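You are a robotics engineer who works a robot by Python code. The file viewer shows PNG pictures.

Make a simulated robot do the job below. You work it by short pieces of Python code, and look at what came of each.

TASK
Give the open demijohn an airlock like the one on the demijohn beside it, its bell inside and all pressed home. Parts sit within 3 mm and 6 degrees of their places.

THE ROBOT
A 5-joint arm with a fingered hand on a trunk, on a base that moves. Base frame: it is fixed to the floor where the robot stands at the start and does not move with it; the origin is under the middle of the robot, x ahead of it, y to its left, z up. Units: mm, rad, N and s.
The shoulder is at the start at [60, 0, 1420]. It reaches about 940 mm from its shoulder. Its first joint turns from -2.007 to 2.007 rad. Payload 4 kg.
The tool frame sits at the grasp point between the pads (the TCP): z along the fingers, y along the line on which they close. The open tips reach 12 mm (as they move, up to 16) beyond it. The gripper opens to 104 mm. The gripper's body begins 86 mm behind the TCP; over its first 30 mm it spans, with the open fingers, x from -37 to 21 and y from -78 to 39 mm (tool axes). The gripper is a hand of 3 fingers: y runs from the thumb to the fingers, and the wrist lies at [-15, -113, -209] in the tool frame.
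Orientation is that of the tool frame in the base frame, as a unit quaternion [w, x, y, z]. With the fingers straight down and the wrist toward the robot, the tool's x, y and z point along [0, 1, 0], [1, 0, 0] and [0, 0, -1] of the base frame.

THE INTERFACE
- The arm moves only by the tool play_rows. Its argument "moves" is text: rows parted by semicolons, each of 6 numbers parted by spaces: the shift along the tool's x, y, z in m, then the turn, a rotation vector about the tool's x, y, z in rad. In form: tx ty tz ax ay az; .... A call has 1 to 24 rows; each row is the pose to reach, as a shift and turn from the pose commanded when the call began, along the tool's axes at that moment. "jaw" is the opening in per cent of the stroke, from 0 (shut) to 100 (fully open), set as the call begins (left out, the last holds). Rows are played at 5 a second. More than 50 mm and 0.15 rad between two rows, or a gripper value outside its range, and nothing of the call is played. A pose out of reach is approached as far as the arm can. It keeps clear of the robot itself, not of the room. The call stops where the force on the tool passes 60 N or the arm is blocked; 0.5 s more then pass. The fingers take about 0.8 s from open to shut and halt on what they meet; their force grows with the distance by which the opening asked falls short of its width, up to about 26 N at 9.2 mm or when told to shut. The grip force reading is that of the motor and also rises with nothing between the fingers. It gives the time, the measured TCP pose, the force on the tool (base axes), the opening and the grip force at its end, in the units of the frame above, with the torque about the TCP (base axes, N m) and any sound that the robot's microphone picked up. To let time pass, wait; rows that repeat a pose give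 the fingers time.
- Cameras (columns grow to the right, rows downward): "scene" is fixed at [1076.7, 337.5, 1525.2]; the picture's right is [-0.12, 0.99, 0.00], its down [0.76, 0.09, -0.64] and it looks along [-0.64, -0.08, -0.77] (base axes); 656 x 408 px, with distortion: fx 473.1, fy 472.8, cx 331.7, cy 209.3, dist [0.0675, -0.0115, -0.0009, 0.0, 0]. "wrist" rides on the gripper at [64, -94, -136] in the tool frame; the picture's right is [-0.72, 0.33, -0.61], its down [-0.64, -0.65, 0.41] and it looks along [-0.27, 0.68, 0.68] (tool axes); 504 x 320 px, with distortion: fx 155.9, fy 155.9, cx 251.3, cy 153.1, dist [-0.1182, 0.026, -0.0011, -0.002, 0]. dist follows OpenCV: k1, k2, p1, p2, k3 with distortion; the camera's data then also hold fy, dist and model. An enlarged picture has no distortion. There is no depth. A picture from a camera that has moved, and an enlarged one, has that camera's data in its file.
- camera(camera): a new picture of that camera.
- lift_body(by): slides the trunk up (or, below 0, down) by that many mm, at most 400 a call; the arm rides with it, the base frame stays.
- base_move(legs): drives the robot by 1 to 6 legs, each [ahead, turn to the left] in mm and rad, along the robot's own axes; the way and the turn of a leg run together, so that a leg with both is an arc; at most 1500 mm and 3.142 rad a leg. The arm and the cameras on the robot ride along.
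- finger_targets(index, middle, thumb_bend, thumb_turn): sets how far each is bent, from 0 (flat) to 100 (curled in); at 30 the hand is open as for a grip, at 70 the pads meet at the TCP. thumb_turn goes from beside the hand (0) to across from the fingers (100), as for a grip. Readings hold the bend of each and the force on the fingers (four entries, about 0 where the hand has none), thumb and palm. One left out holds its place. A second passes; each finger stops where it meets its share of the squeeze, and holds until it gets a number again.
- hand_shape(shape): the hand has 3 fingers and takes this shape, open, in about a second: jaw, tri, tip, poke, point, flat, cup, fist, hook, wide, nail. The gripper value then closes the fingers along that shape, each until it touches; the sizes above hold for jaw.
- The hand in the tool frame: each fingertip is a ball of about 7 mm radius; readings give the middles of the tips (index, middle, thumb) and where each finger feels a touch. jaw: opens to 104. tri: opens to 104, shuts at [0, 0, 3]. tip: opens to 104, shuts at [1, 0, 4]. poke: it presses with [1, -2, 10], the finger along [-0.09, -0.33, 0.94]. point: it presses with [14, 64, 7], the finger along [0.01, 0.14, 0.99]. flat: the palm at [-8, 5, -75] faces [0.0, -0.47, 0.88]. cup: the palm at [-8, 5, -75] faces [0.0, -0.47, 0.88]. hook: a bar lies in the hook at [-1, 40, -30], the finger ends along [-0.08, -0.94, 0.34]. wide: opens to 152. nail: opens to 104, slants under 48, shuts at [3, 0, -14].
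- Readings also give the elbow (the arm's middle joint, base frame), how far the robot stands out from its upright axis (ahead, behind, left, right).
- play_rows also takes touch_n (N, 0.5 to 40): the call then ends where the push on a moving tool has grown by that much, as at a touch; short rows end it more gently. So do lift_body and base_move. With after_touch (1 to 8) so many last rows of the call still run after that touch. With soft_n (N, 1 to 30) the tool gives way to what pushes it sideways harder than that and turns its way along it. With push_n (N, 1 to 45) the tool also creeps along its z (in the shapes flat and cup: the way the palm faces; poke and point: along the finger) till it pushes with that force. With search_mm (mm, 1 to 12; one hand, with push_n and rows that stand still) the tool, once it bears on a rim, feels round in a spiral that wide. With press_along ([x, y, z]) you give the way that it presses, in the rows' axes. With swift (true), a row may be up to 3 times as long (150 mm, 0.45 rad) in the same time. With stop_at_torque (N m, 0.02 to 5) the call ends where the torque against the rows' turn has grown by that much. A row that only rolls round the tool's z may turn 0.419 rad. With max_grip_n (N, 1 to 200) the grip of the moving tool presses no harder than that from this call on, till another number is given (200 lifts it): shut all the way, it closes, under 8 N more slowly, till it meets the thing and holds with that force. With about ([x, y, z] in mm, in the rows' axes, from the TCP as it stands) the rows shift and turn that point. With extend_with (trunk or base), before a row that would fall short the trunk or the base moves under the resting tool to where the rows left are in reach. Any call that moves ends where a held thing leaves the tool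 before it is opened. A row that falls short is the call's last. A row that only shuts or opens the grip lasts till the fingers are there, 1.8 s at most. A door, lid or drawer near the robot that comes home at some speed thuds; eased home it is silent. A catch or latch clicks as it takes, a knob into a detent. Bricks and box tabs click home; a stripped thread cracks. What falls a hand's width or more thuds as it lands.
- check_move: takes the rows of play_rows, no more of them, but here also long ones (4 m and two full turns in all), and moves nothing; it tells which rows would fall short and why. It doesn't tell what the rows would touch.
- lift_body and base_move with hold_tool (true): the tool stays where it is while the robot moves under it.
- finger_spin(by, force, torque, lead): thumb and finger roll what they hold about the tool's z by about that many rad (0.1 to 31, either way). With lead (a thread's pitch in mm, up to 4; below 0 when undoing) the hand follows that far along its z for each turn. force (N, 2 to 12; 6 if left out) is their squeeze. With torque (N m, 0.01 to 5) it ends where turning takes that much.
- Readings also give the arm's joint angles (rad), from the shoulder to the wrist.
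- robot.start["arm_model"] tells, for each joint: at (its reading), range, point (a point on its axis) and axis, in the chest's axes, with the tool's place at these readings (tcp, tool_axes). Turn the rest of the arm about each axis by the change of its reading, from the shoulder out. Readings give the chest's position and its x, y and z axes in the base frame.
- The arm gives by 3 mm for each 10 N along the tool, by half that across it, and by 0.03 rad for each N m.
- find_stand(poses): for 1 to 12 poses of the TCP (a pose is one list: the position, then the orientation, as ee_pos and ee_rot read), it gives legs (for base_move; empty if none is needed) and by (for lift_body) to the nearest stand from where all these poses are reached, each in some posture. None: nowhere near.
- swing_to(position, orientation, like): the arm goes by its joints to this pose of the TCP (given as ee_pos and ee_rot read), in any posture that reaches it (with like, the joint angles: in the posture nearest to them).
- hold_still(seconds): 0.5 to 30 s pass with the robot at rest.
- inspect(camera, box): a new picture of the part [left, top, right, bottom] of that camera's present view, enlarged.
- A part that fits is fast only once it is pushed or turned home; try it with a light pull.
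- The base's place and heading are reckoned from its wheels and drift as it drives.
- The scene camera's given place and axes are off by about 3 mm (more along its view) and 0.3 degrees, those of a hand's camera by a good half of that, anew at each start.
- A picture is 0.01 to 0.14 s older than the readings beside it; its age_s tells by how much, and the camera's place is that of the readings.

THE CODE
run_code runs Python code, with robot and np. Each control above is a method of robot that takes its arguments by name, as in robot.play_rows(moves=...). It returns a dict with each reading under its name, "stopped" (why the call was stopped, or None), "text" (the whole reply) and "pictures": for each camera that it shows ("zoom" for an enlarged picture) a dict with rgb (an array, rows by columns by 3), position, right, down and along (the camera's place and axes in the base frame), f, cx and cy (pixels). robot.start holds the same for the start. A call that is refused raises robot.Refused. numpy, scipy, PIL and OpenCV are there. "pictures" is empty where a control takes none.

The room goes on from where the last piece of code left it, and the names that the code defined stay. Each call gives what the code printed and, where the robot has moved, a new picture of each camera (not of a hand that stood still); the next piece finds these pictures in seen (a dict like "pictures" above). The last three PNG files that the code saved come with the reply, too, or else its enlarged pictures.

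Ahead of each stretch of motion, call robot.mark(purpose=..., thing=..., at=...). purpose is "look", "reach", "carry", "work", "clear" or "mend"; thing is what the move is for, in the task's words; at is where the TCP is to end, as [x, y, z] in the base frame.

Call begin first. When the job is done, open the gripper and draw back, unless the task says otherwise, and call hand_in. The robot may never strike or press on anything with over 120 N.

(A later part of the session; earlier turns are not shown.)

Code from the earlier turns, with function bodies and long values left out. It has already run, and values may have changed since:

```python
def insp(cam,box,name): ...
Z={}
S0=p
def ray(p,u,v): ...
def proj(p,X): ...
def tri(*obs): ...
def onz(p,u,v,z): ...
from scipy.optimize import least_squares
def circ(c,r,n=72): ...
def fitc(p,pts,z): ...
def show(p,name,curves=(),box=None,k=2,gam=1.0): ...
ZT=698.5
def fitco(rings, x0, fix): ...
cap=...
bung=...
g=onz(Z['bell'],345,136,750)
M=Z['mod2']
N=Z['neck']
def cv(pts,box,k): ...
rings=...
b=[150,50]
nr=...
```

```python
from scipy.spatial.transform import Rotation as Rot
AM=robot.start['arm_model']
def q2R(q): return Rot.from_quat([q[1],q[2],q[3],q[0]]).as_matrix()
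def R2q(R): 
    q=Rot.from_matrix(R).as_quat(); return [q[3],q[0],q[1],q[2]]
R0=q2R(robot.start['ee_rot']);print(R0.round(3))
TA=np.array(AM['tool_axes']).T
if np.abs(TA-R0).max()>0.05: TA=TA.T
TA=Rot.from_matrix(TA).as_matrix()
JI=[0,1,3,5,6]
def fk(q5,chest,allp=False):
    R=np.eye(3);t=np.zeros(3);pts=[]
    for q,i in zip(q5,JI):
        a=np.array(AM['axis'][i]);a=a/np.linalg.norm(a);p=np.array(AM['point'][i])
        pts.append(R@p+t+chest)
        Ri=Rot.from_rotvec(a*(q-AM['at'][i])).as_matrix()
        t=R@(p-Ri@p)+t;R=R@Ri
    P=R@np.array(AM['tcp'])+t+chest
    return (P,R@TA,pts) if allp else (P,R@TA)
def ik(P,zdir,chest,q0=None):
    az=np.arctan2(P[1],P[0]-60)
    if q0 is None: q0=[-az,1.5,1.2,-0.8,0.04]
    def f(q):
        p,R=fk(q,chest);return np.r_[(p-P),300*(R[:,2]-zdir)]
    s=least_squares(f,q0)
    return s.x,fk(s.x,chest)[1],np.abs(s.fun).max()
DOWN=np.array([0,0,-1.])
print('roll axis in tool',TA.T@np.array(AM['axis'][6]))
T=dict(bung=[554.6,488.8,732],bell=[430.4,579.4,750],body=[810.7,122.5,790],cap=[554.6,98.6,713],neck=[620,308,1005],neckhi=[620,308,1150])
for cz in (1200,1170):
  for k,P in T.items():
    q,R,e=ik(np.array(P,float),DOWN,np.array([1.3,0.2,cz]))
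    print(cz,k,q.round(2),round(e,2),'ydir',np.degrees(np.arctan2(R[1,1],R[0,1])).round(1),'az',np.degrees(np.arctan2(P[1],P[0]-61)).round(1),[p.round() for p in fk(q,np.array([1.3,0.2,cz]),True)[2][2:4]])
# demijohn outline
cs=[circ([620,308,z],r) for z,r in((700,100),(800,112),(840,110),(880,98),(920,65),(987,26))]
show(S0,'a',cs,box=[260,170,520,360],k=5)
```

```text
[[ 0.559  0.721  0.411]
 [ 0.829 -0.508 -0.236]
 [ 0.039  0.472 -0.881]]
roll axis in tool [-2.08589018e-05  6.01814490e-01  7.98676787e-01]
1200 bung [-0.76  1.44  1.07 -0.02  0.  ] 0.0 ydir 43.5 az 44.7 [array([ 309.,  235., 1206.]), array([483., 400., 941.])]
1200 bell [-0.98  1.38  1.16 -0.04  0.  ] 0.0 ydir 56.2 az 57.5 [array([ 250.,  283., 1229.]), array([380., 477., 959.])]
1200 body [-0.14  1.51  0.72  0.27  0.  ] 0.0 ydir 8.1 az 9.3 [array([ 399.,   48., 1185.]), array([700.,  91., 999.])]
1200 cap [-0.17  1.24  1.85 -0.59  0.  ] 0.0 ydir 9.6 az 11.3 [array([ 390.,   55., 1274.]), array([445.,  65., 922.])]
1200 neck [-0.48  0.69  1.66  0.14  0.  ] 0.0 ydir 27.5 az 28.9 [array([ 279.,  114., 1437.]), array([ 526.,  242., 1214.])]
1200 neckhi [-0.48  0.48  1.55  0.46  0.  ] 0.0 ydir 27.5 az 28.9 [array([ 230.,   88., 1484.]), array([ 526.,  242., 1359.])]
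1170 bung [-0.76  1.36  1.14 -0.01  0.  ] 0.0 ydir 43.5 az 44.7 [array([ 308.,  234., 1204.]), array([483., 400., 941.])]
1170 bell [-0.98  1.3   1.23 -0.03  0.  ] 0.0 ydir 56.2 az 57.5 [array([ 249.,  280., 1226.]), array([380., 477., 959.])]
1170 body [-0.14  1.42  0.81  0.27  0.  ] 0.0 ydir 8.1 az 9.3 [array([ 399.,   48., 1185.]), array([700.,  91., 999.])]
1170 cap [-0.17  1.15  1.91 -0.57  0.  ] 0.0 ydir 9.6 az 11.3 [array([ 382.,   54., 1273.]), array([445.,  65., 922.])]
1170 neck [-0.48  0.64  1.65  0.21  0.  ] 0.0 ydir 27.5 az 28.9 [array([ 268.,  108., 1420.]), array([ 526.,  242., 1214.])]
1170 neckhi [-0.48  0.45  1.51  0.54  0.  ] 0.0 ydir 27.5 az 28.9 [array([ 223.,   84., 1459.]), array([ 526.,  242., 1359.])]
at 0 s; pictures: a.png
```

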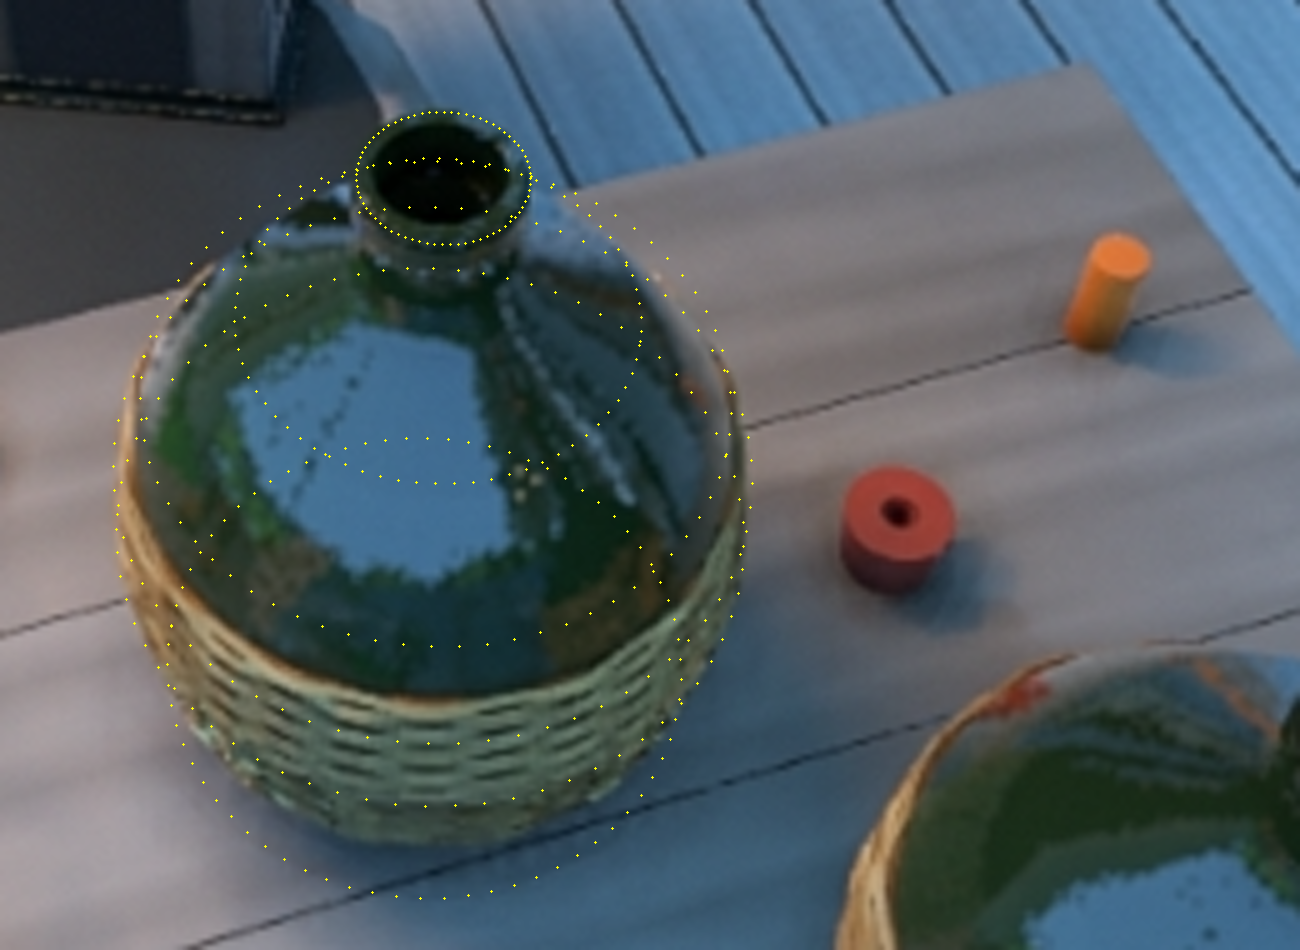

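```python
ST={'last':robot.start}
ST['P']=np.array(robot.start['ee_pos']);ST['R']=q2R(robot.start['ee_rot'])
LOG=[]
def brief(r):
    ST['last']=r;LOG.append(r)
    R=q2R(r['ee_rot'])
    print('t',r['time'],'stop',r['stopped'],'| pos',r['ee_pos'],'cmd',ST['P'].round(1),'z',R[:,2].round(3),'F',r['ft_force'],'M',r['moment'],'open',r['opening'],'grip',r['finger_force'],'\n   tips',r['fingertips'],'ff',r['finger forces'],'chest',r['chest position'])
    std=('time','ee_pos','ee_rot','ft_force','moment','opening','finger_force','shape','bend','finger forces','fingertips','joint angles','elbow','trunk travel','robot x','stands out','chest')
    for l in r['text'].split('\n'):
        if not l.startswith(std): print('   >',l)
def chest(): return np.array(ST['last']['chest position'])
def rows_of(poses):
    out=[]
    for P,R in poses:
        t=ST['R'].T@(P-ST['P'])/1000;a=Rot.from_matrix(ST['R'].T@R).as_rotvec()
        out.append(' '.join('%.5f'%v for v in (*t,*a)))
    return '; '.join(out)
def curve(pts,rad=60):
    pts=[np.array(p,float) for p in pts];C=[pts[0]]
    for i in range(1,len(pts)-1):
        a,b,c=pts[i-1],pts[i],pts[i+1]
        la,lc=np.linalg.norm(a-b),np.linalg.norm(c-b)
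        ra=min(rad,la*(0.9 if i==1 else .5));rc=min(rad,lc*(0.9 if i==len(pts)-2 else .5))
        p0=b+(a-b)/la*ra;p2=b+(c-b)/lc*rc
        C+=[(1-t)**2*p0+2*t*(1-t)*b+t*t*p2 for t in np.linspace(0,1,20)]
    C.append(pts[-1]);C=np.array(C)
    s=np.r_[0,np.cumsum(np.linalg.norm(np.diff(C,axis=0),axis=1))]
    return C,s
def plan(pts,vmax=44,acc=14,zdir=DOWN,rad=60,zfrac=0.7):
    C,s=curve([ST['P']]+list(pts),rad);L=s[-1]
    for n in range(1,25):
        v=np.array([min(vmax,acc*(i+0.6),acc*(n-i-0.4)) for i in range(n)])
        if v.sum()>=L: break
    ss=np.cumsum(v)/v.sum()*L
    z0=ST['R'][:,2];poses=[];q=None
    for x in ss:
        P=np.array([np.interp(x,s,C[:,k]) for k in range(3)])
        f=min(1,x/max(L*zfrac,1e-6));z=z0*(1-f)+np.array(zdir)*f;z/=np.linalg.norm(z)
        q,R,e=ik(P,z,chest(),q)
        if e>0.5: print('IK miss',P.round(),e)
        poses.append((P,R))
    return poses
def play(poses,**kw):
    r=robot.play_rows(moves=rows_of(poses),**kw)
    if r['stopped'] or 'push_n' in kw or 'soft_n' in kw:
        ST['P']=np.array(r['ee_pos']);ST['R']=q2R(r['ee_rot'])
    else: ST['P'],ST['R']=poses[-1][0].copy(),poses[-1][1].copy()
    brief(r);return r
ps=plan([[430,300,1050],[554.6,488.8,1050]],rad=120)
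prev=(ST['P'],ST['R'])
for P,R in ps:
    print(P.round(),np.linalg.norm(P-prev[0]).round(1),Rot.from_matrix(prev[1].T@R).magnitude().round(3));prev=(P,R)
print(robot.check_move(moves=rows_of(ps))['text'])
```

```text
Traceback (most recent call last):
  File "code10", line 52, in <module>
    print(P.round(),np.linalg.norm(P-prev[0]).round(1),Rot.from_matrix(prev[1].T@R).magnitude().round(3));prev=(P,R)
                                                       ^^^^^^^^^^^^^^^^^^^^^^^^^^^^^^^^^^^^^^^^^^^^^^
AttributeError: 'float' object has no attribute 'round'
at 0 s; pictures: none, as the robot has not moved
```

```python
def desc(ps):
    prev=(ST['P'],ST['R'])
    for P,R in ps:
        print(P.round(1),round(float(np.linalg.norm(P-prev[0])),1),round(float(Rot.from_matrix(prev[1].T@R).magnitude()),3));prev=(P,R)
desc(ps)
print(robot.check_move(moves=rows_of(ps))['text'])
```

```text
[ 310.4 -132.3  958.4] 8.2 0.047
[ 316.2 -111.6  962.8] 21.9 0.125
[325.4 -78.1 969.9] 35.5 0.202
[336.6 -37.5 978.5] 42.9 0.231
[347.9   3.  987.1] 42.9 0.203
[359.1  43.6 995.7] 42.9 0.166
[ 370.3   84.1 1004.3] 42.9 0.129
[ 381.5  124.7 1012.9] 42.9 0.097
[ 392.7  165.2 1021.5] 42.9 0.073
[ 404.2  205.7 1029.9] 42.9 0.056
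[ 417.7  245.9 1037. ] 42.9 0.046
[ 433.6  285.3 1042.6] 42.9 0.043
[ 451.8  324.  1046.7] 42.9 0.03
[ 472.3  361.7 1049.1] 42.9 0.031
[ 494.8  398.2 1050. ] 42.9 0.023
[ 518.5  434.1 1050. ] 42.9 0.018
[ 538.   463.7 1050. ] 35.5 0.013
[ 550.1  482.  1050. ] 21.9 0.008
[ 554.6  488.8 1050. ] 8.2 0.003
every row is in reach
fingertips at the last pose, as now bent (base frame): [[591.0, 534.0, 1047.0], [603.0, 522.0, 1046.0], [510.0, 448.0, 1047.0]]
at 0 s; pictures: scene, wrist
```

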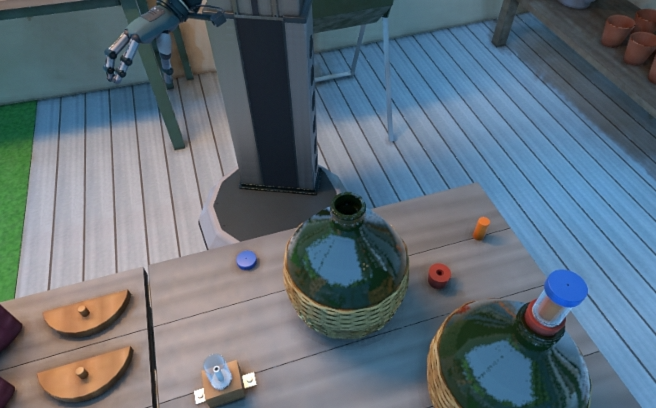

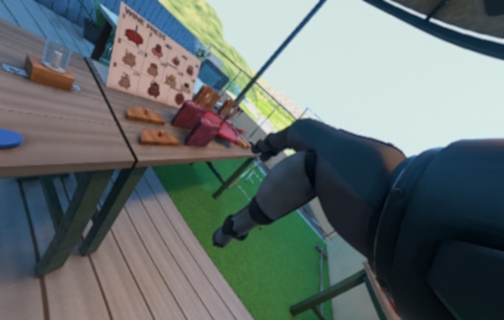

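```python
def Rz(a): return Rot.from_rotvec([0,0,a]).as_matrix()
def azi(P): return np.arctan2(P[1]-chest()[1],P[0]-60-chest()[0])
def plan(pts,vmax=44,acc=14,zdir=DOWN,rad=60,zfrac=0.7,wmax=0.13):
    C,s=curve([ST['P']]+list(pts),rad);L=s[-1]
    z0=Rz(-azi(ST['P']))@ST['R'][:,2];z1=Rz(-azi(np.array(pts[-1])))@np.array(zdir)
    def at(x,q):
        P=np.array([np.interp(x,s,C[:,k]) for k in range(3)])
        f=min(1,x/max(L*zfrac,1e-6));z=Rz(azi(P))@(z0*(1-f)+z1*f);z/=np.linalg.norm(z)
        q,R,e=ik(P,z,chest(),q)
        if e>0.5: print('IK miss',P.round(),e)
        return P,R,q
    xs=np.linspace(0,L,40);m=[0];q=None;prev=None
    for x in xs:
        P,R,q=at(x,q)
        if prev is not None: m.append(m[-1]+max(L/39,Rot.from_matrix(prev.T@R).magnitude()*vmax/wmax))
        prev=R
    for n in range(1,25):
        v=np.array([min(vmax,acc*(i+0.6),acc*(n-i-0.4)) for i in range(n)])
        if v.sum()>=m[-1]: break
    poses=[];q=None
    for x in np.interp(np.cumsum(v)/v.sum()*m[-1],m,xs):
        P,R,q=at(x,q);poses.append((P,R))
    return poses
ps=plan([[440,120,1030],[490,360,1050],[554.6,488.8,1050]],rad=150)
desc(ps)
c=robot.check_move(moves=rows_of(ps))['text'];print(c)
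if 'every row is in reach' in c:
    robot.mark(purpose='reach',thing='bung',at=[554.6,488.8,732])
    r=play(ps,jaw=64)
```

```text
[ 311.2 -134.3  958.4] 6.6 0.024
[ 318.8 -119.2  962.7] 17.5 0.063
[331.3 -94.7 969.6] 28.4 0.102
[346.6 -64.5 978.1] 34.9 0.124
[362.5 -33.  986.9] 36.4 0.124
[3.795e+02 7.000e-01 9.964e+02] 38.9 0.124
[ 396.9   37.2 1005.9] 41.5 0.122
[ 413.2   74.8 1014.7] 41.9 0.114
[ 428.2  113.1 1022.5] 41.9 0.105
[ 441.6  152.1 1029.3] 41.9 0.097
[ 453.4  191.9 1035. ] 41.9 0.09
[ 463.3  232.4 1039.3] 41.9 0.085
[ 472.6  273.1 1042.6] 41.9 0.078
[ 483.5  313.4 1045.2] 41.9 0.061
[ 496.3  353.3 1047.3] 41.9 0.045
[ 510.8  392.5 1048.7] 41.9 0.037
[ 527.   431.1 1049.6] 41.9 0.031
[ 541.6  462.5 1050. ] 34.6 0.021
[ 551.   481.7 1050. ] 21.3 0.011
[ 554.6  488.8 1050. ] 8.0 0.004
every row is in reach
fingertips at the last pose, as now bent (base frame): [[591.0, 534.0, 1047.0], [603.0, 522.0, 1046.0], [510.0, 448.0, 1047.0]]
t 4.4 stop None | pos [552.6, 488.7, 1048.2] cmd [ 554.6  488.8 1050. ] z [ 0.001  0.002 -1.   ] F [0.4, -0.2, 0.3] M [0.0, 0.01, 0.03] open 66.8 grip 0.1 
   tips [[6.3, 40.8, 4.8], [-10.7, 41.4, 4.4], [0.4, -40.6, 3.0]] ff [0.0, 0.1, 0.1, 0.0, 0.0, 0.0] chest [1.2, 0.6, 1419.1]
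   > joints allow a turn about the tool's z of: [0.0, 0.0]
at 4 s; pictures: scene, wrist
```

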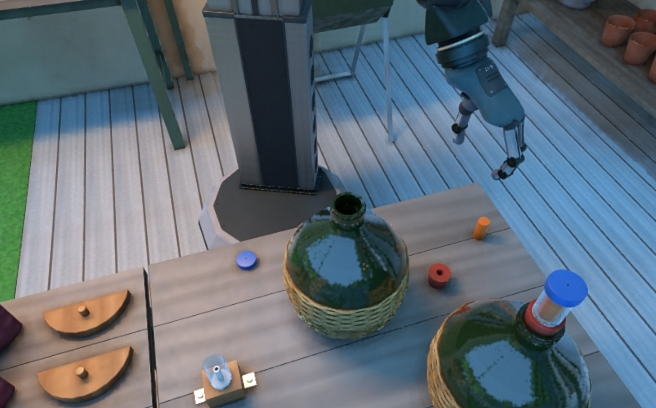

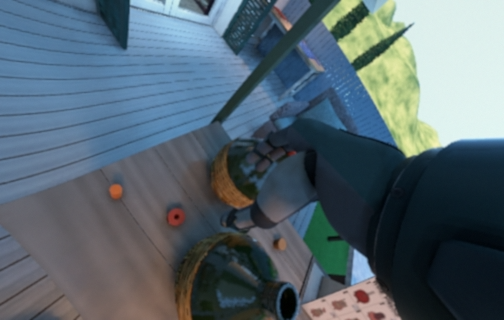

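```python
Z['w1_neck']=insp('wrist',[250,275,320,320],'w1_neck')
Z['w1_bung']=insp('wrist',[95,170,195,235],'w1_bung')
Z['s1_hand']=insp('scene',[400,0,560,190],'s1_hand')
```

```text
w1_neck (319, 504, 3) {'position': array([ 440.1,  470.2, 1184.4]), 'right': array([ 0.7318, -0.2957,  0.614 ]), 'down': array([-0.0311, -0.9145, -0.4034]), 'along': array([ 0.6808,  0.2761, -0.6785]), 'f': 811.8, 'cx': 46.9, 'cy': -685.8, 'age_s': 0.053}
w1_bung (319, 504, 3) {'position': array([ 440.1,  470.2, 1184.4]), 'right': array([ 0.7318, -0.2957,  0.614 ]), 'down': array([-0.0311, -0.9145, -0.4034]), 'along': array([ 0.6808,  0.2761, -0.6785]), 'f': 652.2, 'cx': 742.6, 'cy': -72.3, 'age_s': 0.053}
s1_hand (412, 656, 3) {'position': array([1076.7,  337.5, 1525.2]), 'right': array([-0.118,  0.993,  0.   ]), 'down': array([ 0.7629,  0.0906, -0.6401]), 'along': array([-0.6357, -0.0755, -0.7683]), 'f': 1039.0, 'cx': 7.0, 'cy': 453.2, 'age_s': 0.083}
at 4 s; pictures: w1_neck.png, w1_bung.png, s1_hand.png
```

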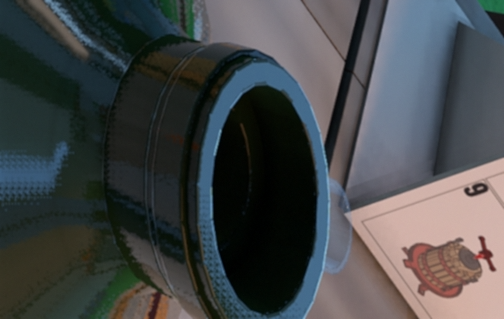

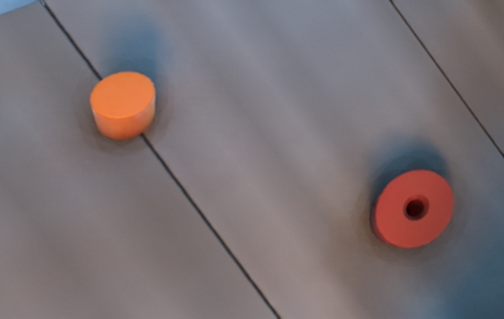

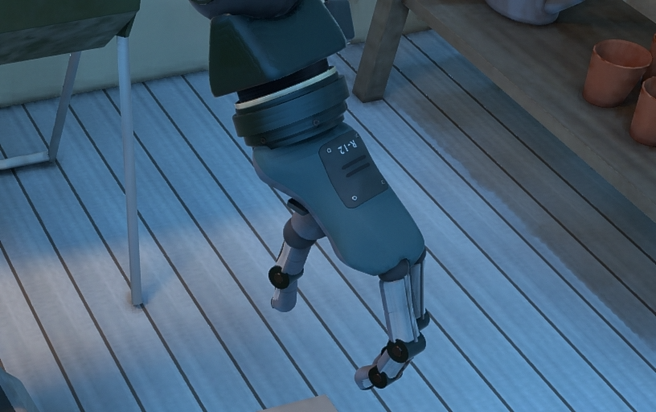

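```python
print('bung',tri((Z['bung'],328,177.5),(Z['w1_bung'],416,208)))
print('bell',tri((Z['bell'],345.5,136.5),(Z['w1_bung'],123,95)))
print('bung w',onz(Z['w1_bung'],416,208,731),'bell w',onz(Z['w1_bung'],123,95,750.4))
wn=[(265,85),(290,102),(310,150),(317,200),(313,250),(295,298),(268,316),(240,300),(220,255),(213,190),(220,135),(240,97)]
for z in (980,985,990,995): print(z,fitc(Z['w1_neck'],wn,z),fitc(N,nr[0][1],z))
R=q2R(r['ee_rot']);P=np.array(r['ee_pos'])
tips=[P+R@np.array(t) for t in r['fingertips']]
show(Z['s1_hand'],'a',[circ(t,7,24) for t in tips]+[np.array(tips)],box=[230,230,460,412],k=5,gam=.7)
```

```text
bung (array([557.1, 485.1, 736. ]), [2.9, 2.9])
bell (array([433.3, 575.1, 753.4]), [3.0, 3.0])
bung w [557.80563102 482.38085627 731.        ] bell w [432.97980757 572.69624856 750.4       ]
980 (array([622.09, 299.04,  21.04]), 0.24) (array([613.26, 307.49,  21.01]), 0.21)
985 (array([617.64, 303.23,  20.52]), 0.24) (array([617.51, 307.77,  20.81]), 0.21)
990 (array([613.18, 307.41,  20.01]), 0.23) (array([621.76, 308.05,  20.62]), 0.21)
995 (array([608.73, 311.6 ,  19.49]), 0.22) (array([626.01, 308.32,  20.43]), 0.21)
at 4 s; pictures: a.png
```

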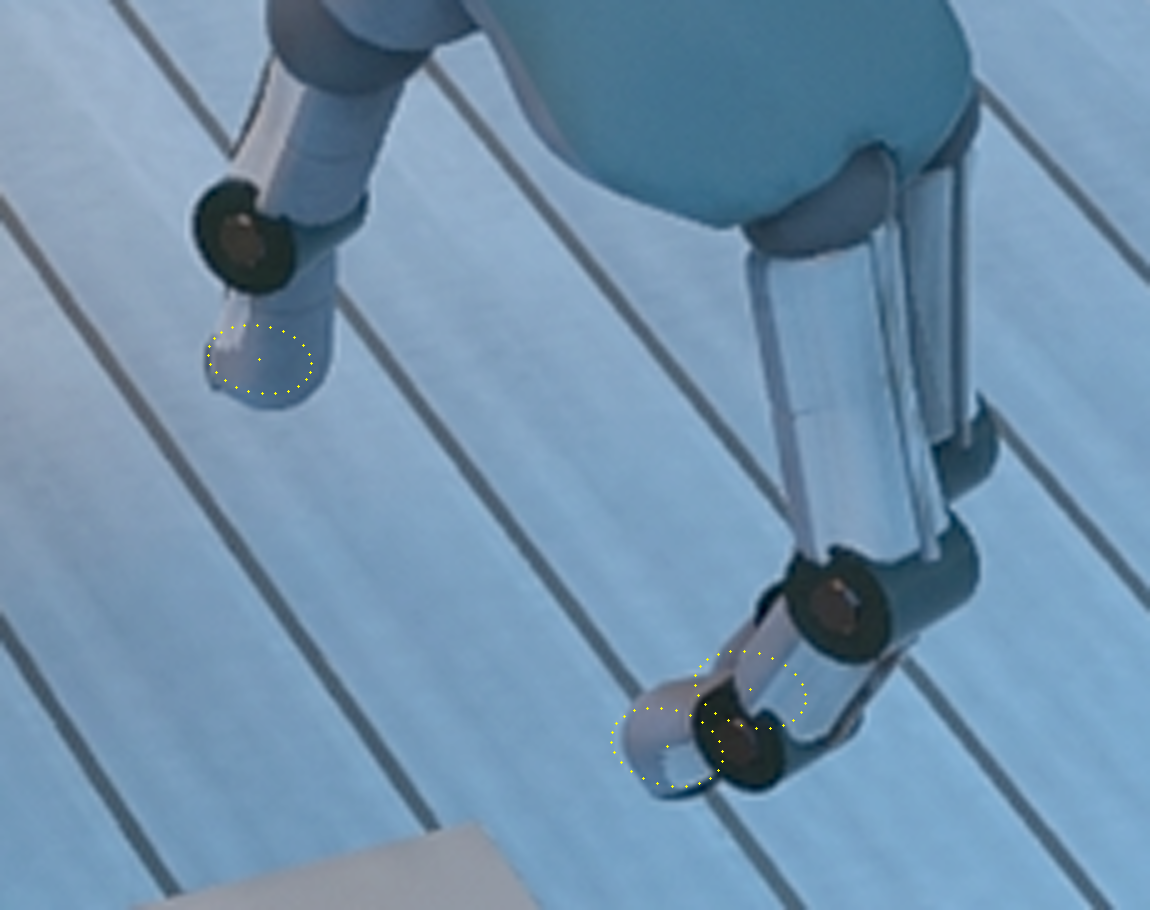

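```python
r=robot.lift_body(by=-240)
ST['P']=ST['P']+np.array([0,0,-240.]);brief(r)
Z['w2_bung']=insp('wrist',[160,160,270,240],'w2_bung')
Z['s2']=insp('scene',[370,130,520,300],'s2')
```

```text
t 8.0 stop None | pos [553.5, 489.3, 809.1] cmd [554.6 488.8 810. ] z [ 0.003  0.001 -1.   ] F [-0.3, 0.2, 0.0] M [0.02, 0.04, -0.01] open 66.8 grip 0.0 
   tips [[6.3, 40.8, 4.8], [-10.7, 41.4, 4.4], [0.4, -40.6, 3.0]] ff [0.0, 0.1, 0.1, 0.1, 0.0, 0.0] chest [0.1, 0.2, 1179.2]
w2_bung (319, 504, 3) {'position': array([440.9, 471. , 945.6]), 'right': array([ 0.7302, -0.2964,  0.6156]), 'down': array([-0.0299, -0.914 , -0.4046]), 'along': array([ 0.6826,  0.277 , -0.6763]), 'f': 571.1, 'cx': 396.2, 'cy': -25.4, 'age_s': 0.053}
s2 (412, 656, 3) {'position': array([1076.7,  337.5, 1525.2]), 'right': array([-0.118,  0.993,  0.   ]), 'down': array([ 0.7629,  0.0906, -0.6401]), 'along': array([-0.6357, -0.0755, -0.7683]), 'f': 1148.1, 'cx': 55.4, 'cy': 191.9, 'age_s': 0.083}
at 8 s; pictures: scene, wrist, w2_bung.png, s2.png
```

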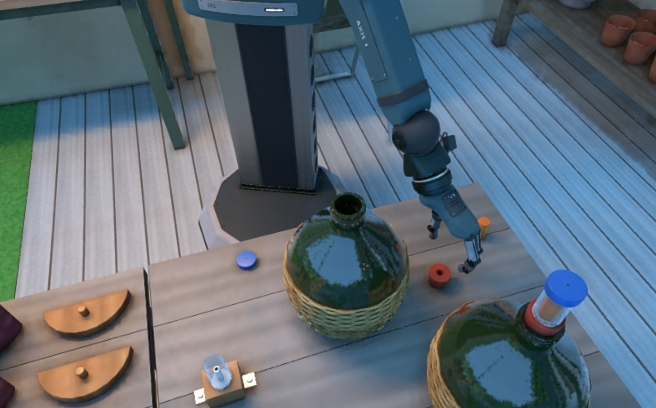

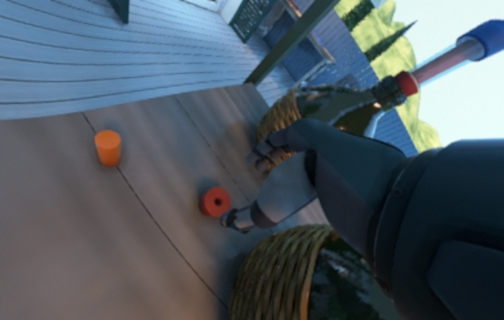

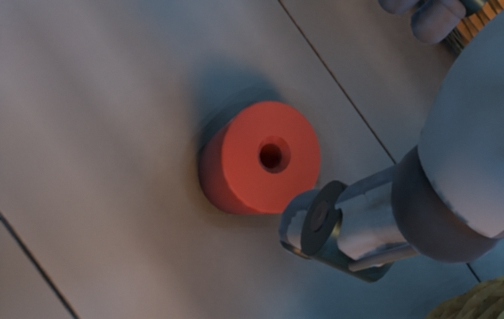

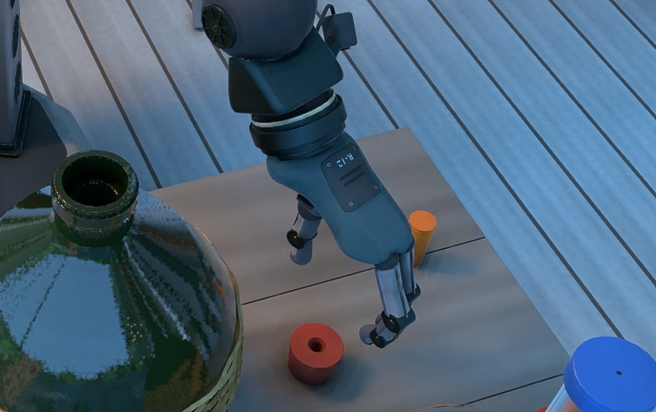

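```python
Z['w2_bell']=insp('wrist',[75,120,145,175],'w2_bell')
Z['w2_mod']=insp('wrist',[365,10,504,115],'w2_mod')
Z['s2_tips']=insp('scene',[415,205,500,290],'s2_tips')
R2=r
```

```text
w2_bell (319, 504, 3) {'position': array([440.9, 471. , 945.6]), 'right': array([ 0.7302, -0.2964,  0.6156]), 'down': array([-0.0299, -0.914 , -0.4046]), 'along': array([ 0.6826,  0.277 , -0.6763]), 'f': 794.8, 'cx': 1046.7, 'cy': 190.3, 'age_s': 0.053}
w2_mod (319, 504, 3) {'position': array([440.9, 471. , 945.6]), 'right': array([ 0.7302, -0.2964,  0.6156]), 'down': array([-0.0299, -0.914 , -0.4046]), 'along': array([ 0.6826,  0.277 , -0.6763]), 'f': 403.5, 'cx': -275.2, 'cy': 424.8, 'age_s': 0.053}
s2_tips (412, 656, 3) {'position': array([1076.7,  337.5, 1525.2]), 'right': array([-0.118,  0.993,  0.   ]), 'down': array([ 0.7629,  0.0906, -0.6401]), 'along': array([-0.6357, -0.0755, -0.7683]), 'f': 2296.2, 'cx': -278.7, 'cy': 20.8, 'age_s': 0.083}
at 8 s; pictures: w2_bell.png, w2_mod.png, s2_tips.png
```

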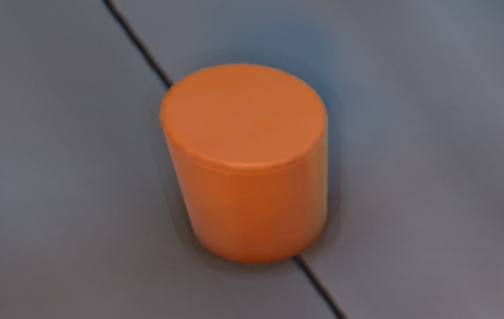

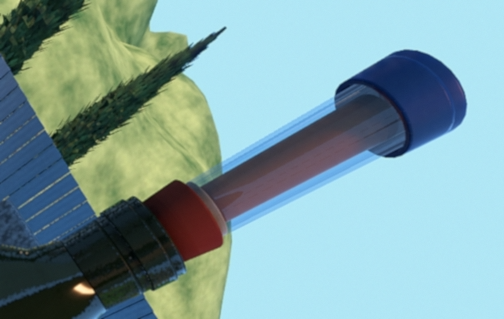

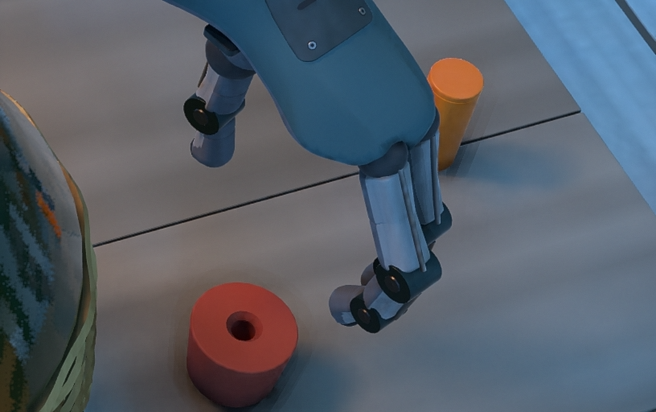

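```python
def corr(p,e):
    B=np.array([p['right'],p['down'],p['along']]).T
    U,_,Vt=np.linalg.svd(B);B=U@Vt
    q=dict(p);q['position']=np.array(p['position'])+B@e[:3]
    B2=B@Rot.from_rotvec(e[3:]/1000).as_matrix()
    q['right'],q['down'],q['along']=B2.T;return q
def isS(p): return abs(p['position'][2]-1525.2)<0.01
def tipsof(r):
    R=q2R(r['ee_rot']);P=np.array(r['ee_pos']);return [P+R@np.array(t) for t in r['fingertips']]
R1=LOG[0]
PT={'bung':[(Z['bung'],328,177.5),(Z['w1_bung'],416,208),(Z['w2_bung'],274.5,154.5)],
'bell':[(Z['bell'],345.5,136.5),(Z['w1_bung'],123,95),(Z['w2_bell'],244,112)],
'tube':[(Z['body'],276,182),(Z['w_body'],265,101)],
'b1':[(Z['body'],471,243),(Z['w_body'],97,182)],
'b2':[(Z['body'],184,333),(Z['w_body'],339,251)],
's1':[(Z['body'],396,130),(Z['w_body'],162,165)],
's2':[(Z['body'],428,295),(Z['w_body'],145,115)],
's3':[(Z['body'],189,192),(Z['w_body'],338,219)],
'p1':[(Z['body'],497,202),(Z['w_body'],66,192)],
'p2':[(Z['body'],513,275),(Z['w_body'],58,166)],
'corner':[(S0,372/2.5-.3,662/2.5-.3),(Z['w_cap'],401,204)]}
KN=[(Z['s2_tips'],212,146,tipsof(R2)[2],1.2),(Z['s2_tips'],349,305,tipsof(R2)[1],1.0),(Z['s1_hand'],284,301.6,tipsof(R1)[2],1.2),(Z['s1_hand'],365.2,378,tipsof(R1)[1],1.0)]
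CI={'neck':[(N,nr[0][1]),(Z['w1_neck'],wn)]}
CI0={'neck':[618,305,986,20.5]}
def bundle():
    pn=list(PT);cn=list(CI)
    x0=np.r_[np.zeros(12),np.concatenate([tri(*PT[k])[0] for k in pn]),np.concatenate([CI0[k] for k in cn])]
    def res(x,verbose=False):
        es,ew=x[:6],x[6:12];out=[es/np.array([2.5,2.5,4,4,4,4]),ew/np.array([1.5,1.5,2.2,2.5,2.5,2.5])]
        C=lambda p:corr(p,es if isS(p) else ew)
        def rr(p,u,v,X):
            q=C(p);o,d=ray(q,u,v);w=X-o;e=w-d*(w@d);return e
        for i,k in enumerate(pn):
            X=x[12+3*i:15+3*i];es_=[rr(p,u,v,X) for p,u,v in PT[k]]
            out+=[e/(1.5 if k=='corner' else 0.5) for e in es_]
            if verbose: print(k,X.round(1),[round(float(np.linalg.norm(e)),1) for e in es_])
        for p,u,v,X,sg in KN:
            e=rr(p,u,v,X);out.append(e/sg)
            if verbose: print('known',e.round(1))
        o=12+3*len(pn)
        for i,k in enumerate(cn):
            c=x[o+4*i:o+4*i+4]
            for p,pts in CI[k]:
                q=C(p);e=np.array([np.linalg.norm(onz(q,u,v,c[2])[:2]-c[:2])-c[3] for u,v in pts]);out.append(e/(0.35*np.sqrt(len(pts)/2)))
                if verbose: print(k,c.round(1),np.abs(e).max().round(1))
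        return np.concatenate(out)
    s=least_squares(res,x0);res(s.x,True);print('es',s.x[:6].round(1),'ew',s.x[6:12].round(1))
    ST['es'],ST['ew']=s.x[:6],s.x[6:12]
    return s
def CC(p): return corr(p,ST['es'] if isS(p) else ST['ew'])
s=bundle()
print(np.sqrt(np.diag(np.linalg.inv(s.jac.T@s.jac)))[12:18])
```

```text
bung [557.6 484.5 734.5] [0.1, 0.3, 0.2]
bell [433.3 574.7 752.3] [0.2, 0.4, 0.3]
tube [812.9 119.2 787. ] [0.2, 0.2]
b1 [795.  157.2 706.4] [0.2, 0.2]
b2 [830.   80.6 705.9] [0.1, 0.1]
s1 [777.5 135.8 741.1] [0.1, 0.1]
s2 [823.  156.1 742.1] [0.1, 0.1]
s3 [802.4  81.4 741.6] [0.4, 0.4]
p1 [780.6 160.9 701.9] [0.0, 0.0]
p2 [801.6 170.6 702.9] [0.1, 0.1]
corner [ 584.7 -105.6  700.3] [0.5, 0.5]
known [ 0.4  0.7 -0.2]
known [ 0.3 -0.2 -0.2]
known [-0.2  0.3  0.3]
known [0.1 0.5 0. ]
neck [617.6 305.1 984.7  20.7] 0.6
neck [617.6 305.1 984.7  20.7] 0.6
es [ 0.3  0.3 -2.5  0.5 -4.4  2.7] ew [-0.6 -1.   0.7  1.7  0.7  0.9]
[1.02959072 0.75308766 1.44892078 1.07324825 0.97976302 1.63801517]
at 8 s; pictures: none, as the robot has not moved
```

```python
def Rat(P): return ik(np.array(P,float),DOWN,chest())[1]
def err(): return np.array(ST['last']['ee_pos'])-ST['P']
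B=np.array([557.6,484.5,734.]);Rg=Rat(B)
G=B+Rg@np.array([2.0,-0.9,2.5]);print(G,err())
ps=plan([G-err()+[0,0,30],G-err()],vmax=25,acc=8,rad=25)
r=play(ps)
Z['w3']=insp('wrist',[205,135,305,225],'w3')
Z['s3']=insp('scene',[405,235,485,300],'s3')
```

```text
[555.57798356 485.34938185 731.5       ] [-1.1  0.5 -0.9]
t 9.7 stop None | pos [556.1, 484.8, 732.1] cmd [556.7 484.8 732.4] z [ 0.  0. -1.] F [-0.1, -0.3, -0.2] M [0.0, 0.0, 0.03] open 66.8 grip 0.0 
   tips [[6.3, 40.8, 4.8], [-10.7, 41.4, 4.4], [0.4, -40.6, 3.0]] ff [0.0, 0.0, 0.0, 0.0, 0.0, 0.0] chest [0.1, 0.3, 1179.2]
   > joints allow a turn about the tool's z of: [0.0, 0.0]
w3 (319, 504, 3) {'position': array([443. , 467.6, 867. ]), 'right': array([ 0.7292, -0.3028,  0.6137]), 'down': array([-0.0402, -0.9142, -0.4033]), 'along': array([ 0.6832,  0.2694, -0.6787]), 'f': 531.2, 'cx': 237.9, 'cy': 62.7, 'age_s': 0.048}
s3 (412, 656, 3) {'position': array([1076.7,  337.5, 1525.2]), 'right': array([-0.118,  0.993,  0.   ]), 'down': array([ 0.7629,  0.0906, -0.6401]), 'along': array([-0.6357, -0.0755, -0.7683]), 'f': 3004.9, 'cx': -387.3, 'cy': -162.8, 'age_s': 0.045}
at 10 s; pictures: scene, wrist, w3.png, s3.png
```

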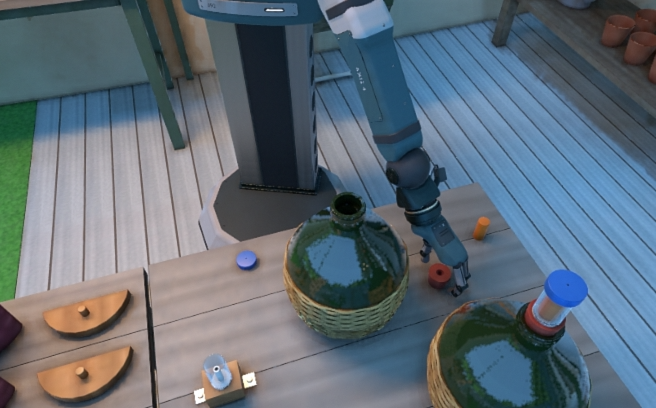

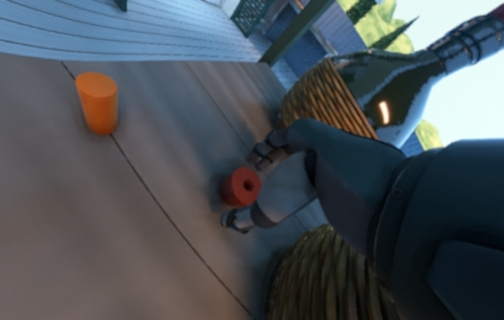

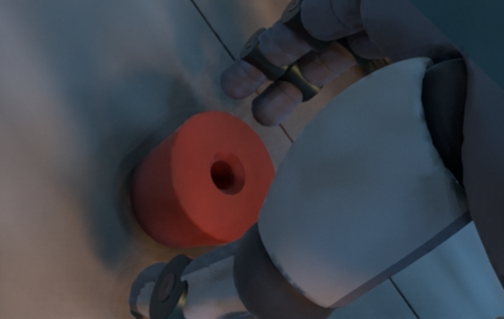

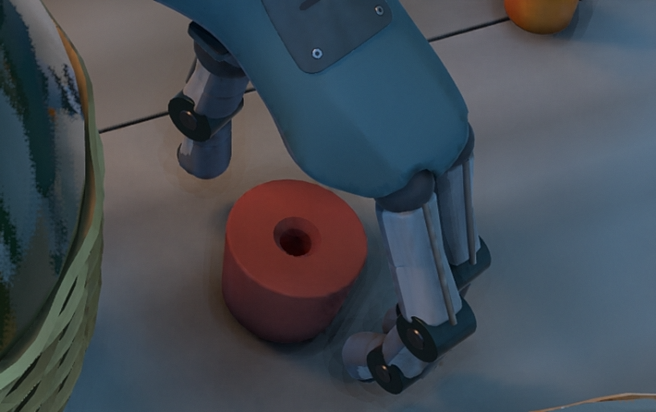

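```python
R3=r
PT['bung'].append((Z['w3'],229,173.5))
KN+= [(Z['s3'],205,154,tipsof(R3)[2],1.2),(Z['s3'],366,357,tipsof(R3)[1],1.0),(Z['w3'],238,81,tipsof(R3)[0],1.0),(Z['w3'],270,108,tipsof(R3)[1],1.0)]
s=bundle()
def still(n): return [(ST['P'].copy(),ST['R'].copy())]*n
r=play(still(1),jaw=0)
Z['w4']=insp('wrist',[205,135,305,225],'w4')
Z['s4']=insp('scene',[405,235,485,300],'s4')
```

```text
bung [557.7 484.3 734.7] [0.2, 0.2, 0.6, 0.7]
bell [433.5 574.6 752.9] [0.2, 0.4, 0.4]
tube [812.8 119.1 787.3] [0.1, 0.1]
b1 [794.9 157.1 706.7] [0.2, 0.2]
b2 [829.8  80.5 706.1] [0.1, 0.1]
s1 [777.4 135.7 741.4] [0.1, 0.1]
s2 [822.9 156.1 742.3] [0.1, 0.1]
s3 [802.3  81.3 741.8] [0.4, 0.4]
p1 [780.4 160.8 702.2] [0.0, 0.0]
p2 [801.4 170.6 703.2] [0.1, 0.1]
corner [ 584.6 -105.7  700.6] [0.6, 0.6]
known [ 0.6  0.8 -0.3]
known [ 0.4 -0.2 -0.3]
known [-0.2  0.3  0.2]
known [ 0.2  0.5 -0. ]
known [-0.2 -0.1  0.1]
known [-0.3  0.   0.2]
known [ 0.1 -0.2  0. ]
known [0.2 0.1 0.3]
neck [618.  305.  985.4  20.7] 0.6
neck [618.  305.  985.4  20.7] 0.6
es [ 0.1  0.5 -2.7  0.9 -4.2  2.9] ew [-0.  -1.6  0.4  0.9  0.6  0.4]
t 11.4 stop None | pos [556.0, 484.6, 731.6] cmd [556.7 484.8 732.4] z [ 0.  0. -1.] F [-1.1, -0.3, -0.3] M [-0.03, 0.02, -0.01] open 34.0 grip 18.2 
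   tips [[6.0, 22.3, 3.8], [-10.9, 22.7, 4.3], [-0.4, -25.4, 2.6]] ff [10.3, 5.9, 0.0, 0.0, 16.3, 0.0] chest [0.1, 0.2, 1179.2]
   > mean force: [-0.06, 0.03, 0.07]
   > touch: [[4.1, 18.7, 2.8], [-9.4, 19.1, 3.1], [-0.6, -21.0, 1.8]]
   > joints allow a turn about the tool's z of: [0.0, 0.0]
w4 (319, 504, 3) {'position': array([442.9, 467.4, 866.5]), 'right': array([ 0.7291, -0.3027,  0.6138]), 'down': array([-0.0401, -0.9142, -0.4033]), 'along': array([ 0.6833,  0.2694, -0.6787]), 'f': 531.2, 'cx': 237.9, 'cy': 62.7, 'age_s': 0.044}
s4 (412, 656, 3) {'position': array([1076.7,  337.5, 1525.2]), 'right': array([-0.118,  0.993,  0.   ]), 'down': array([ 0.7629,  0.0906, -0.6401]), 'along': array([-0.6357, -0.0755, -0.7683]), 'f': 3004.9, 'cx': -387.3, 'cy': -162.8, 'age_s': 0.074}
at 11 s; pictures: scene, wrist, w4.png, s4.png
```

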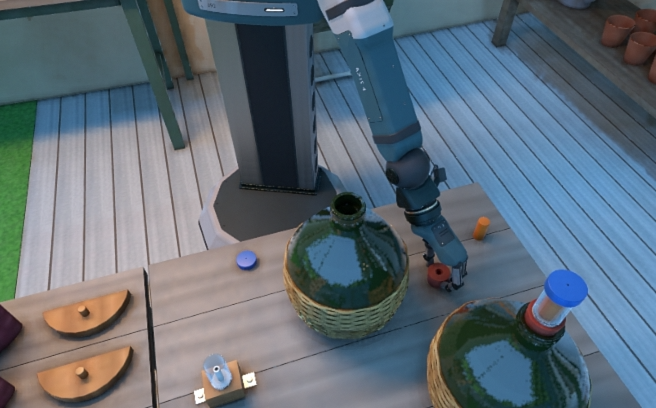

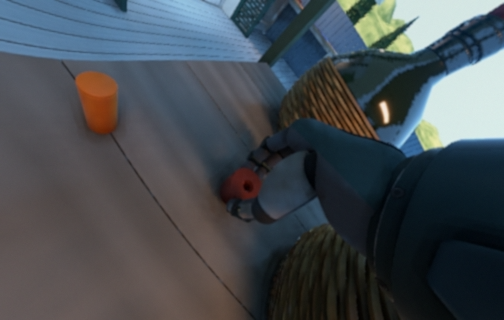

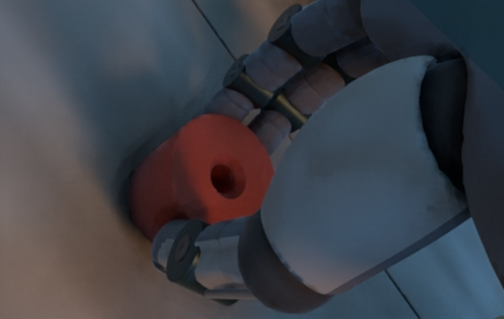

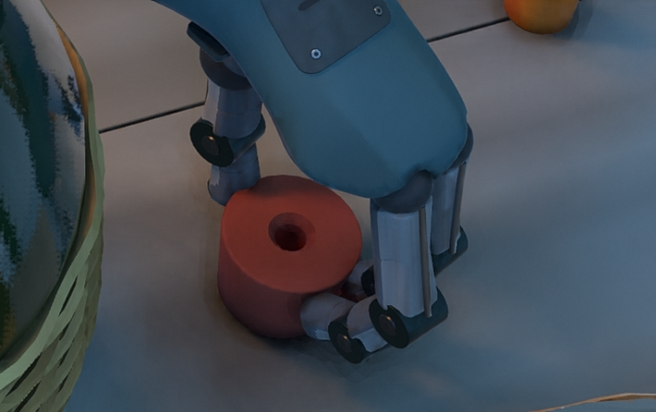

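```python
def totool(X,r=None):
    r=r or ST['last'];return q2R(r['ee_rot']).T@(np.array(X)-np.array(r['ee_pos']))
X,e=tri((CC(Z['w4']),228,179),(CC(Z['s4']),291,231));off=totool(X);print(X,e,off)
NK=np.array([618,305,985.4])
Rn=Rat(NK);G=NK+[0,0,32.5+14]-Rn@off;print(G)
robot.mark(purpose='carry',thing='bung',at=(NK+[0,0,15]-Rn@off).round(1).tolist())
P0=ST['P']
ps=plan([[P0[0],P0[1],1055],[G[0]+.6,G[1],1065],G+[.6,0,.5]],rad=90,acc=12)
desc(ps)
r=play(ps)
Z['w5']=insp('wrist',[185,145,285,235],'w5')
Z['s5']=insp('scene',[310,160,390,240],'s5')
```

```text
[555.9 482.3 734.4] [0.4, 0.4] [-1.60740483 -1.64810488 -2.8       ]
[ 618.7276302   307.18415986 1029.1       ]
[556.7 484.8 739.4] 7.0 0.0
[556.7 484.8 758.1] 18.7 0.0
[556.7 484.8 788.4] 30.3 0.0
[556.7 484.8 830.4] 42.0 0.0
[556.7 484.8 873.1] 42.8 0.0
[556.7 484.8 915.9] 42.8 0.0
[556.7 484.8 958.6] 42.8 0.0
[ 558.2  480.6 1001. ] 42.6 0.006
[ 565.4  460.2 1037.2] 42.2 0.029
[ 577.9  424.6 1056.2] 42.3 0.052
[ 592.1  384.5 1060.6] 42.7 0.061
[ 606.   345.  1059.3] 41.9 0.063
[ 615.6  317.7 1051. ] 30.1 0.044
[ 619.2  307.5 1036.6] 18.0 0.017
[ 619.3  307.2 1029.6] 7.0 0.0
t 14.8 stop None | pos [617.0, 306.9, 1028.6] cmd [ 619.3  307.2 1029.6] z [ 0.004  0.002 -1.   ] F [-0.6, 0.6, -0.6] M [-0.02, 0.01, 0.0] open 30.4 grip 26.3 
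   tips [[6.0, 22.3, 3.8], [-11.2, 22.8, 3.5], [-0.4, -25.4, 2.6]] ff [15.1, 9.2, 0.1, 0.0, 23.4, 0.1] chest [0.1, 0.2, 1179.2]
   > touch: [[3.7, 17.9, 3.0], [-10.1, 19.3, 2.8], [-0.6, -20.1, 3.7]]
   > joints allow a turn about the tool's z of: [0.0, 0.0]
w5 (319, 504, 3) {'position': array([ 502.9,  321.7, 1163.8]), 'right': array([ 0.6179, -0.4904,  0.6146]), 'down': array([-0.2825, -0.8679, -0.4085]), 'along': array([ 0.7337,  0.0788, -0.6749]), 'f': 524.6, 'cx': 310.1, 'cy': 27.5, 'age_s': 0.034}
s5 (412, 656, 3) {'position': array([1076.7,  337.5, 1525.2]), 'right': array([-0.118,  0.993,  0.   ]), 'down': array([ 0.7629,  0.0906, -0.6401]), 'along': array([-0.6357, -0.0755, -0.7683]), 'f': 2433.9, 'cx': 234.0, 'cy': 253.4, 'age_s': 0.064}
at 15 s; pictures: scene, wrist, w5.png, s5.png
```

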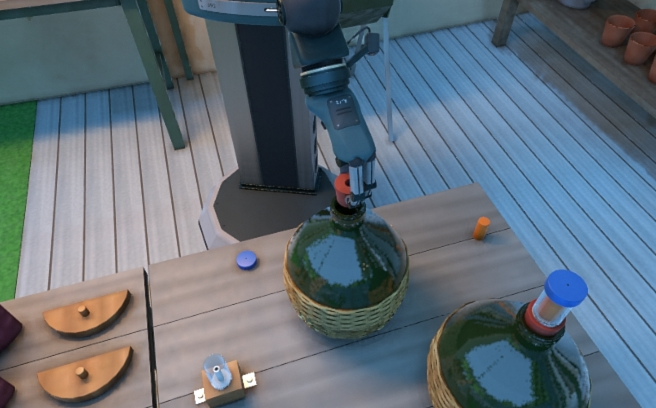

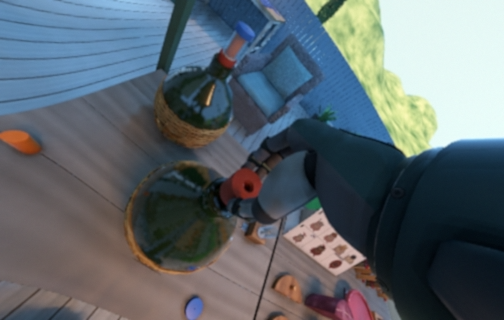

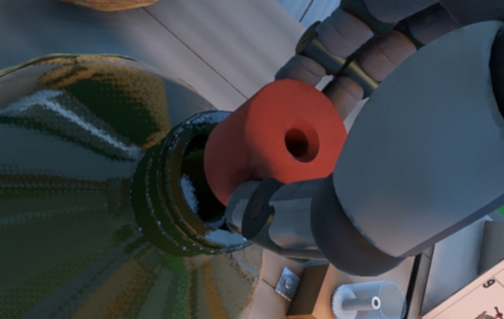

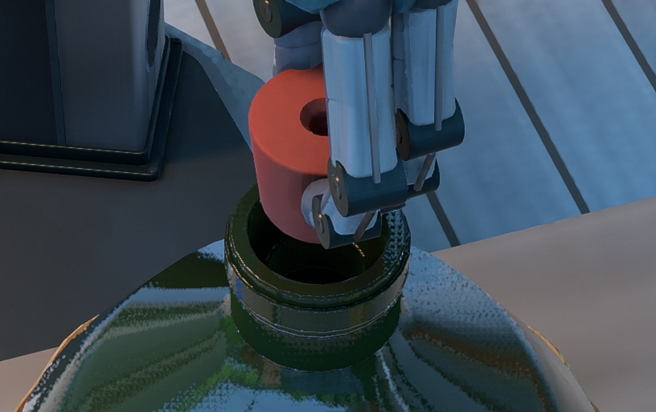

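```python
def toworld(o,r=None):
    r=r or ST['last'];return np.array(r['ee_pos'])+q2R(r['ee_rot'])@o
Xb=toworld(off);print(Xb, tri((CC(Z['w5']),302,142),(CC(Z['s5']),321,117)))
cs=[circ(Xb,21.5,48),circ(Xb,7.2,24),circ(Xb-[0,0,32.5],18.2,48),circ(NK,20.6,48),circ(NK,25.6,48)]
show(CC(Z['w5']),'a',cs,box=[110,50,370,280],k=4,gam=.7)
show(CC(Z['s5']),'b',cs,box=[200,50,440,330],k=4,gam=.7)
```

```text
[ 616.26910074  304.70676006 1031.39203955] (array([ 617.1,  305.1, 1032. ]), [0.5, 0.5])
at 15 s; pictures: a.png, b.png
```

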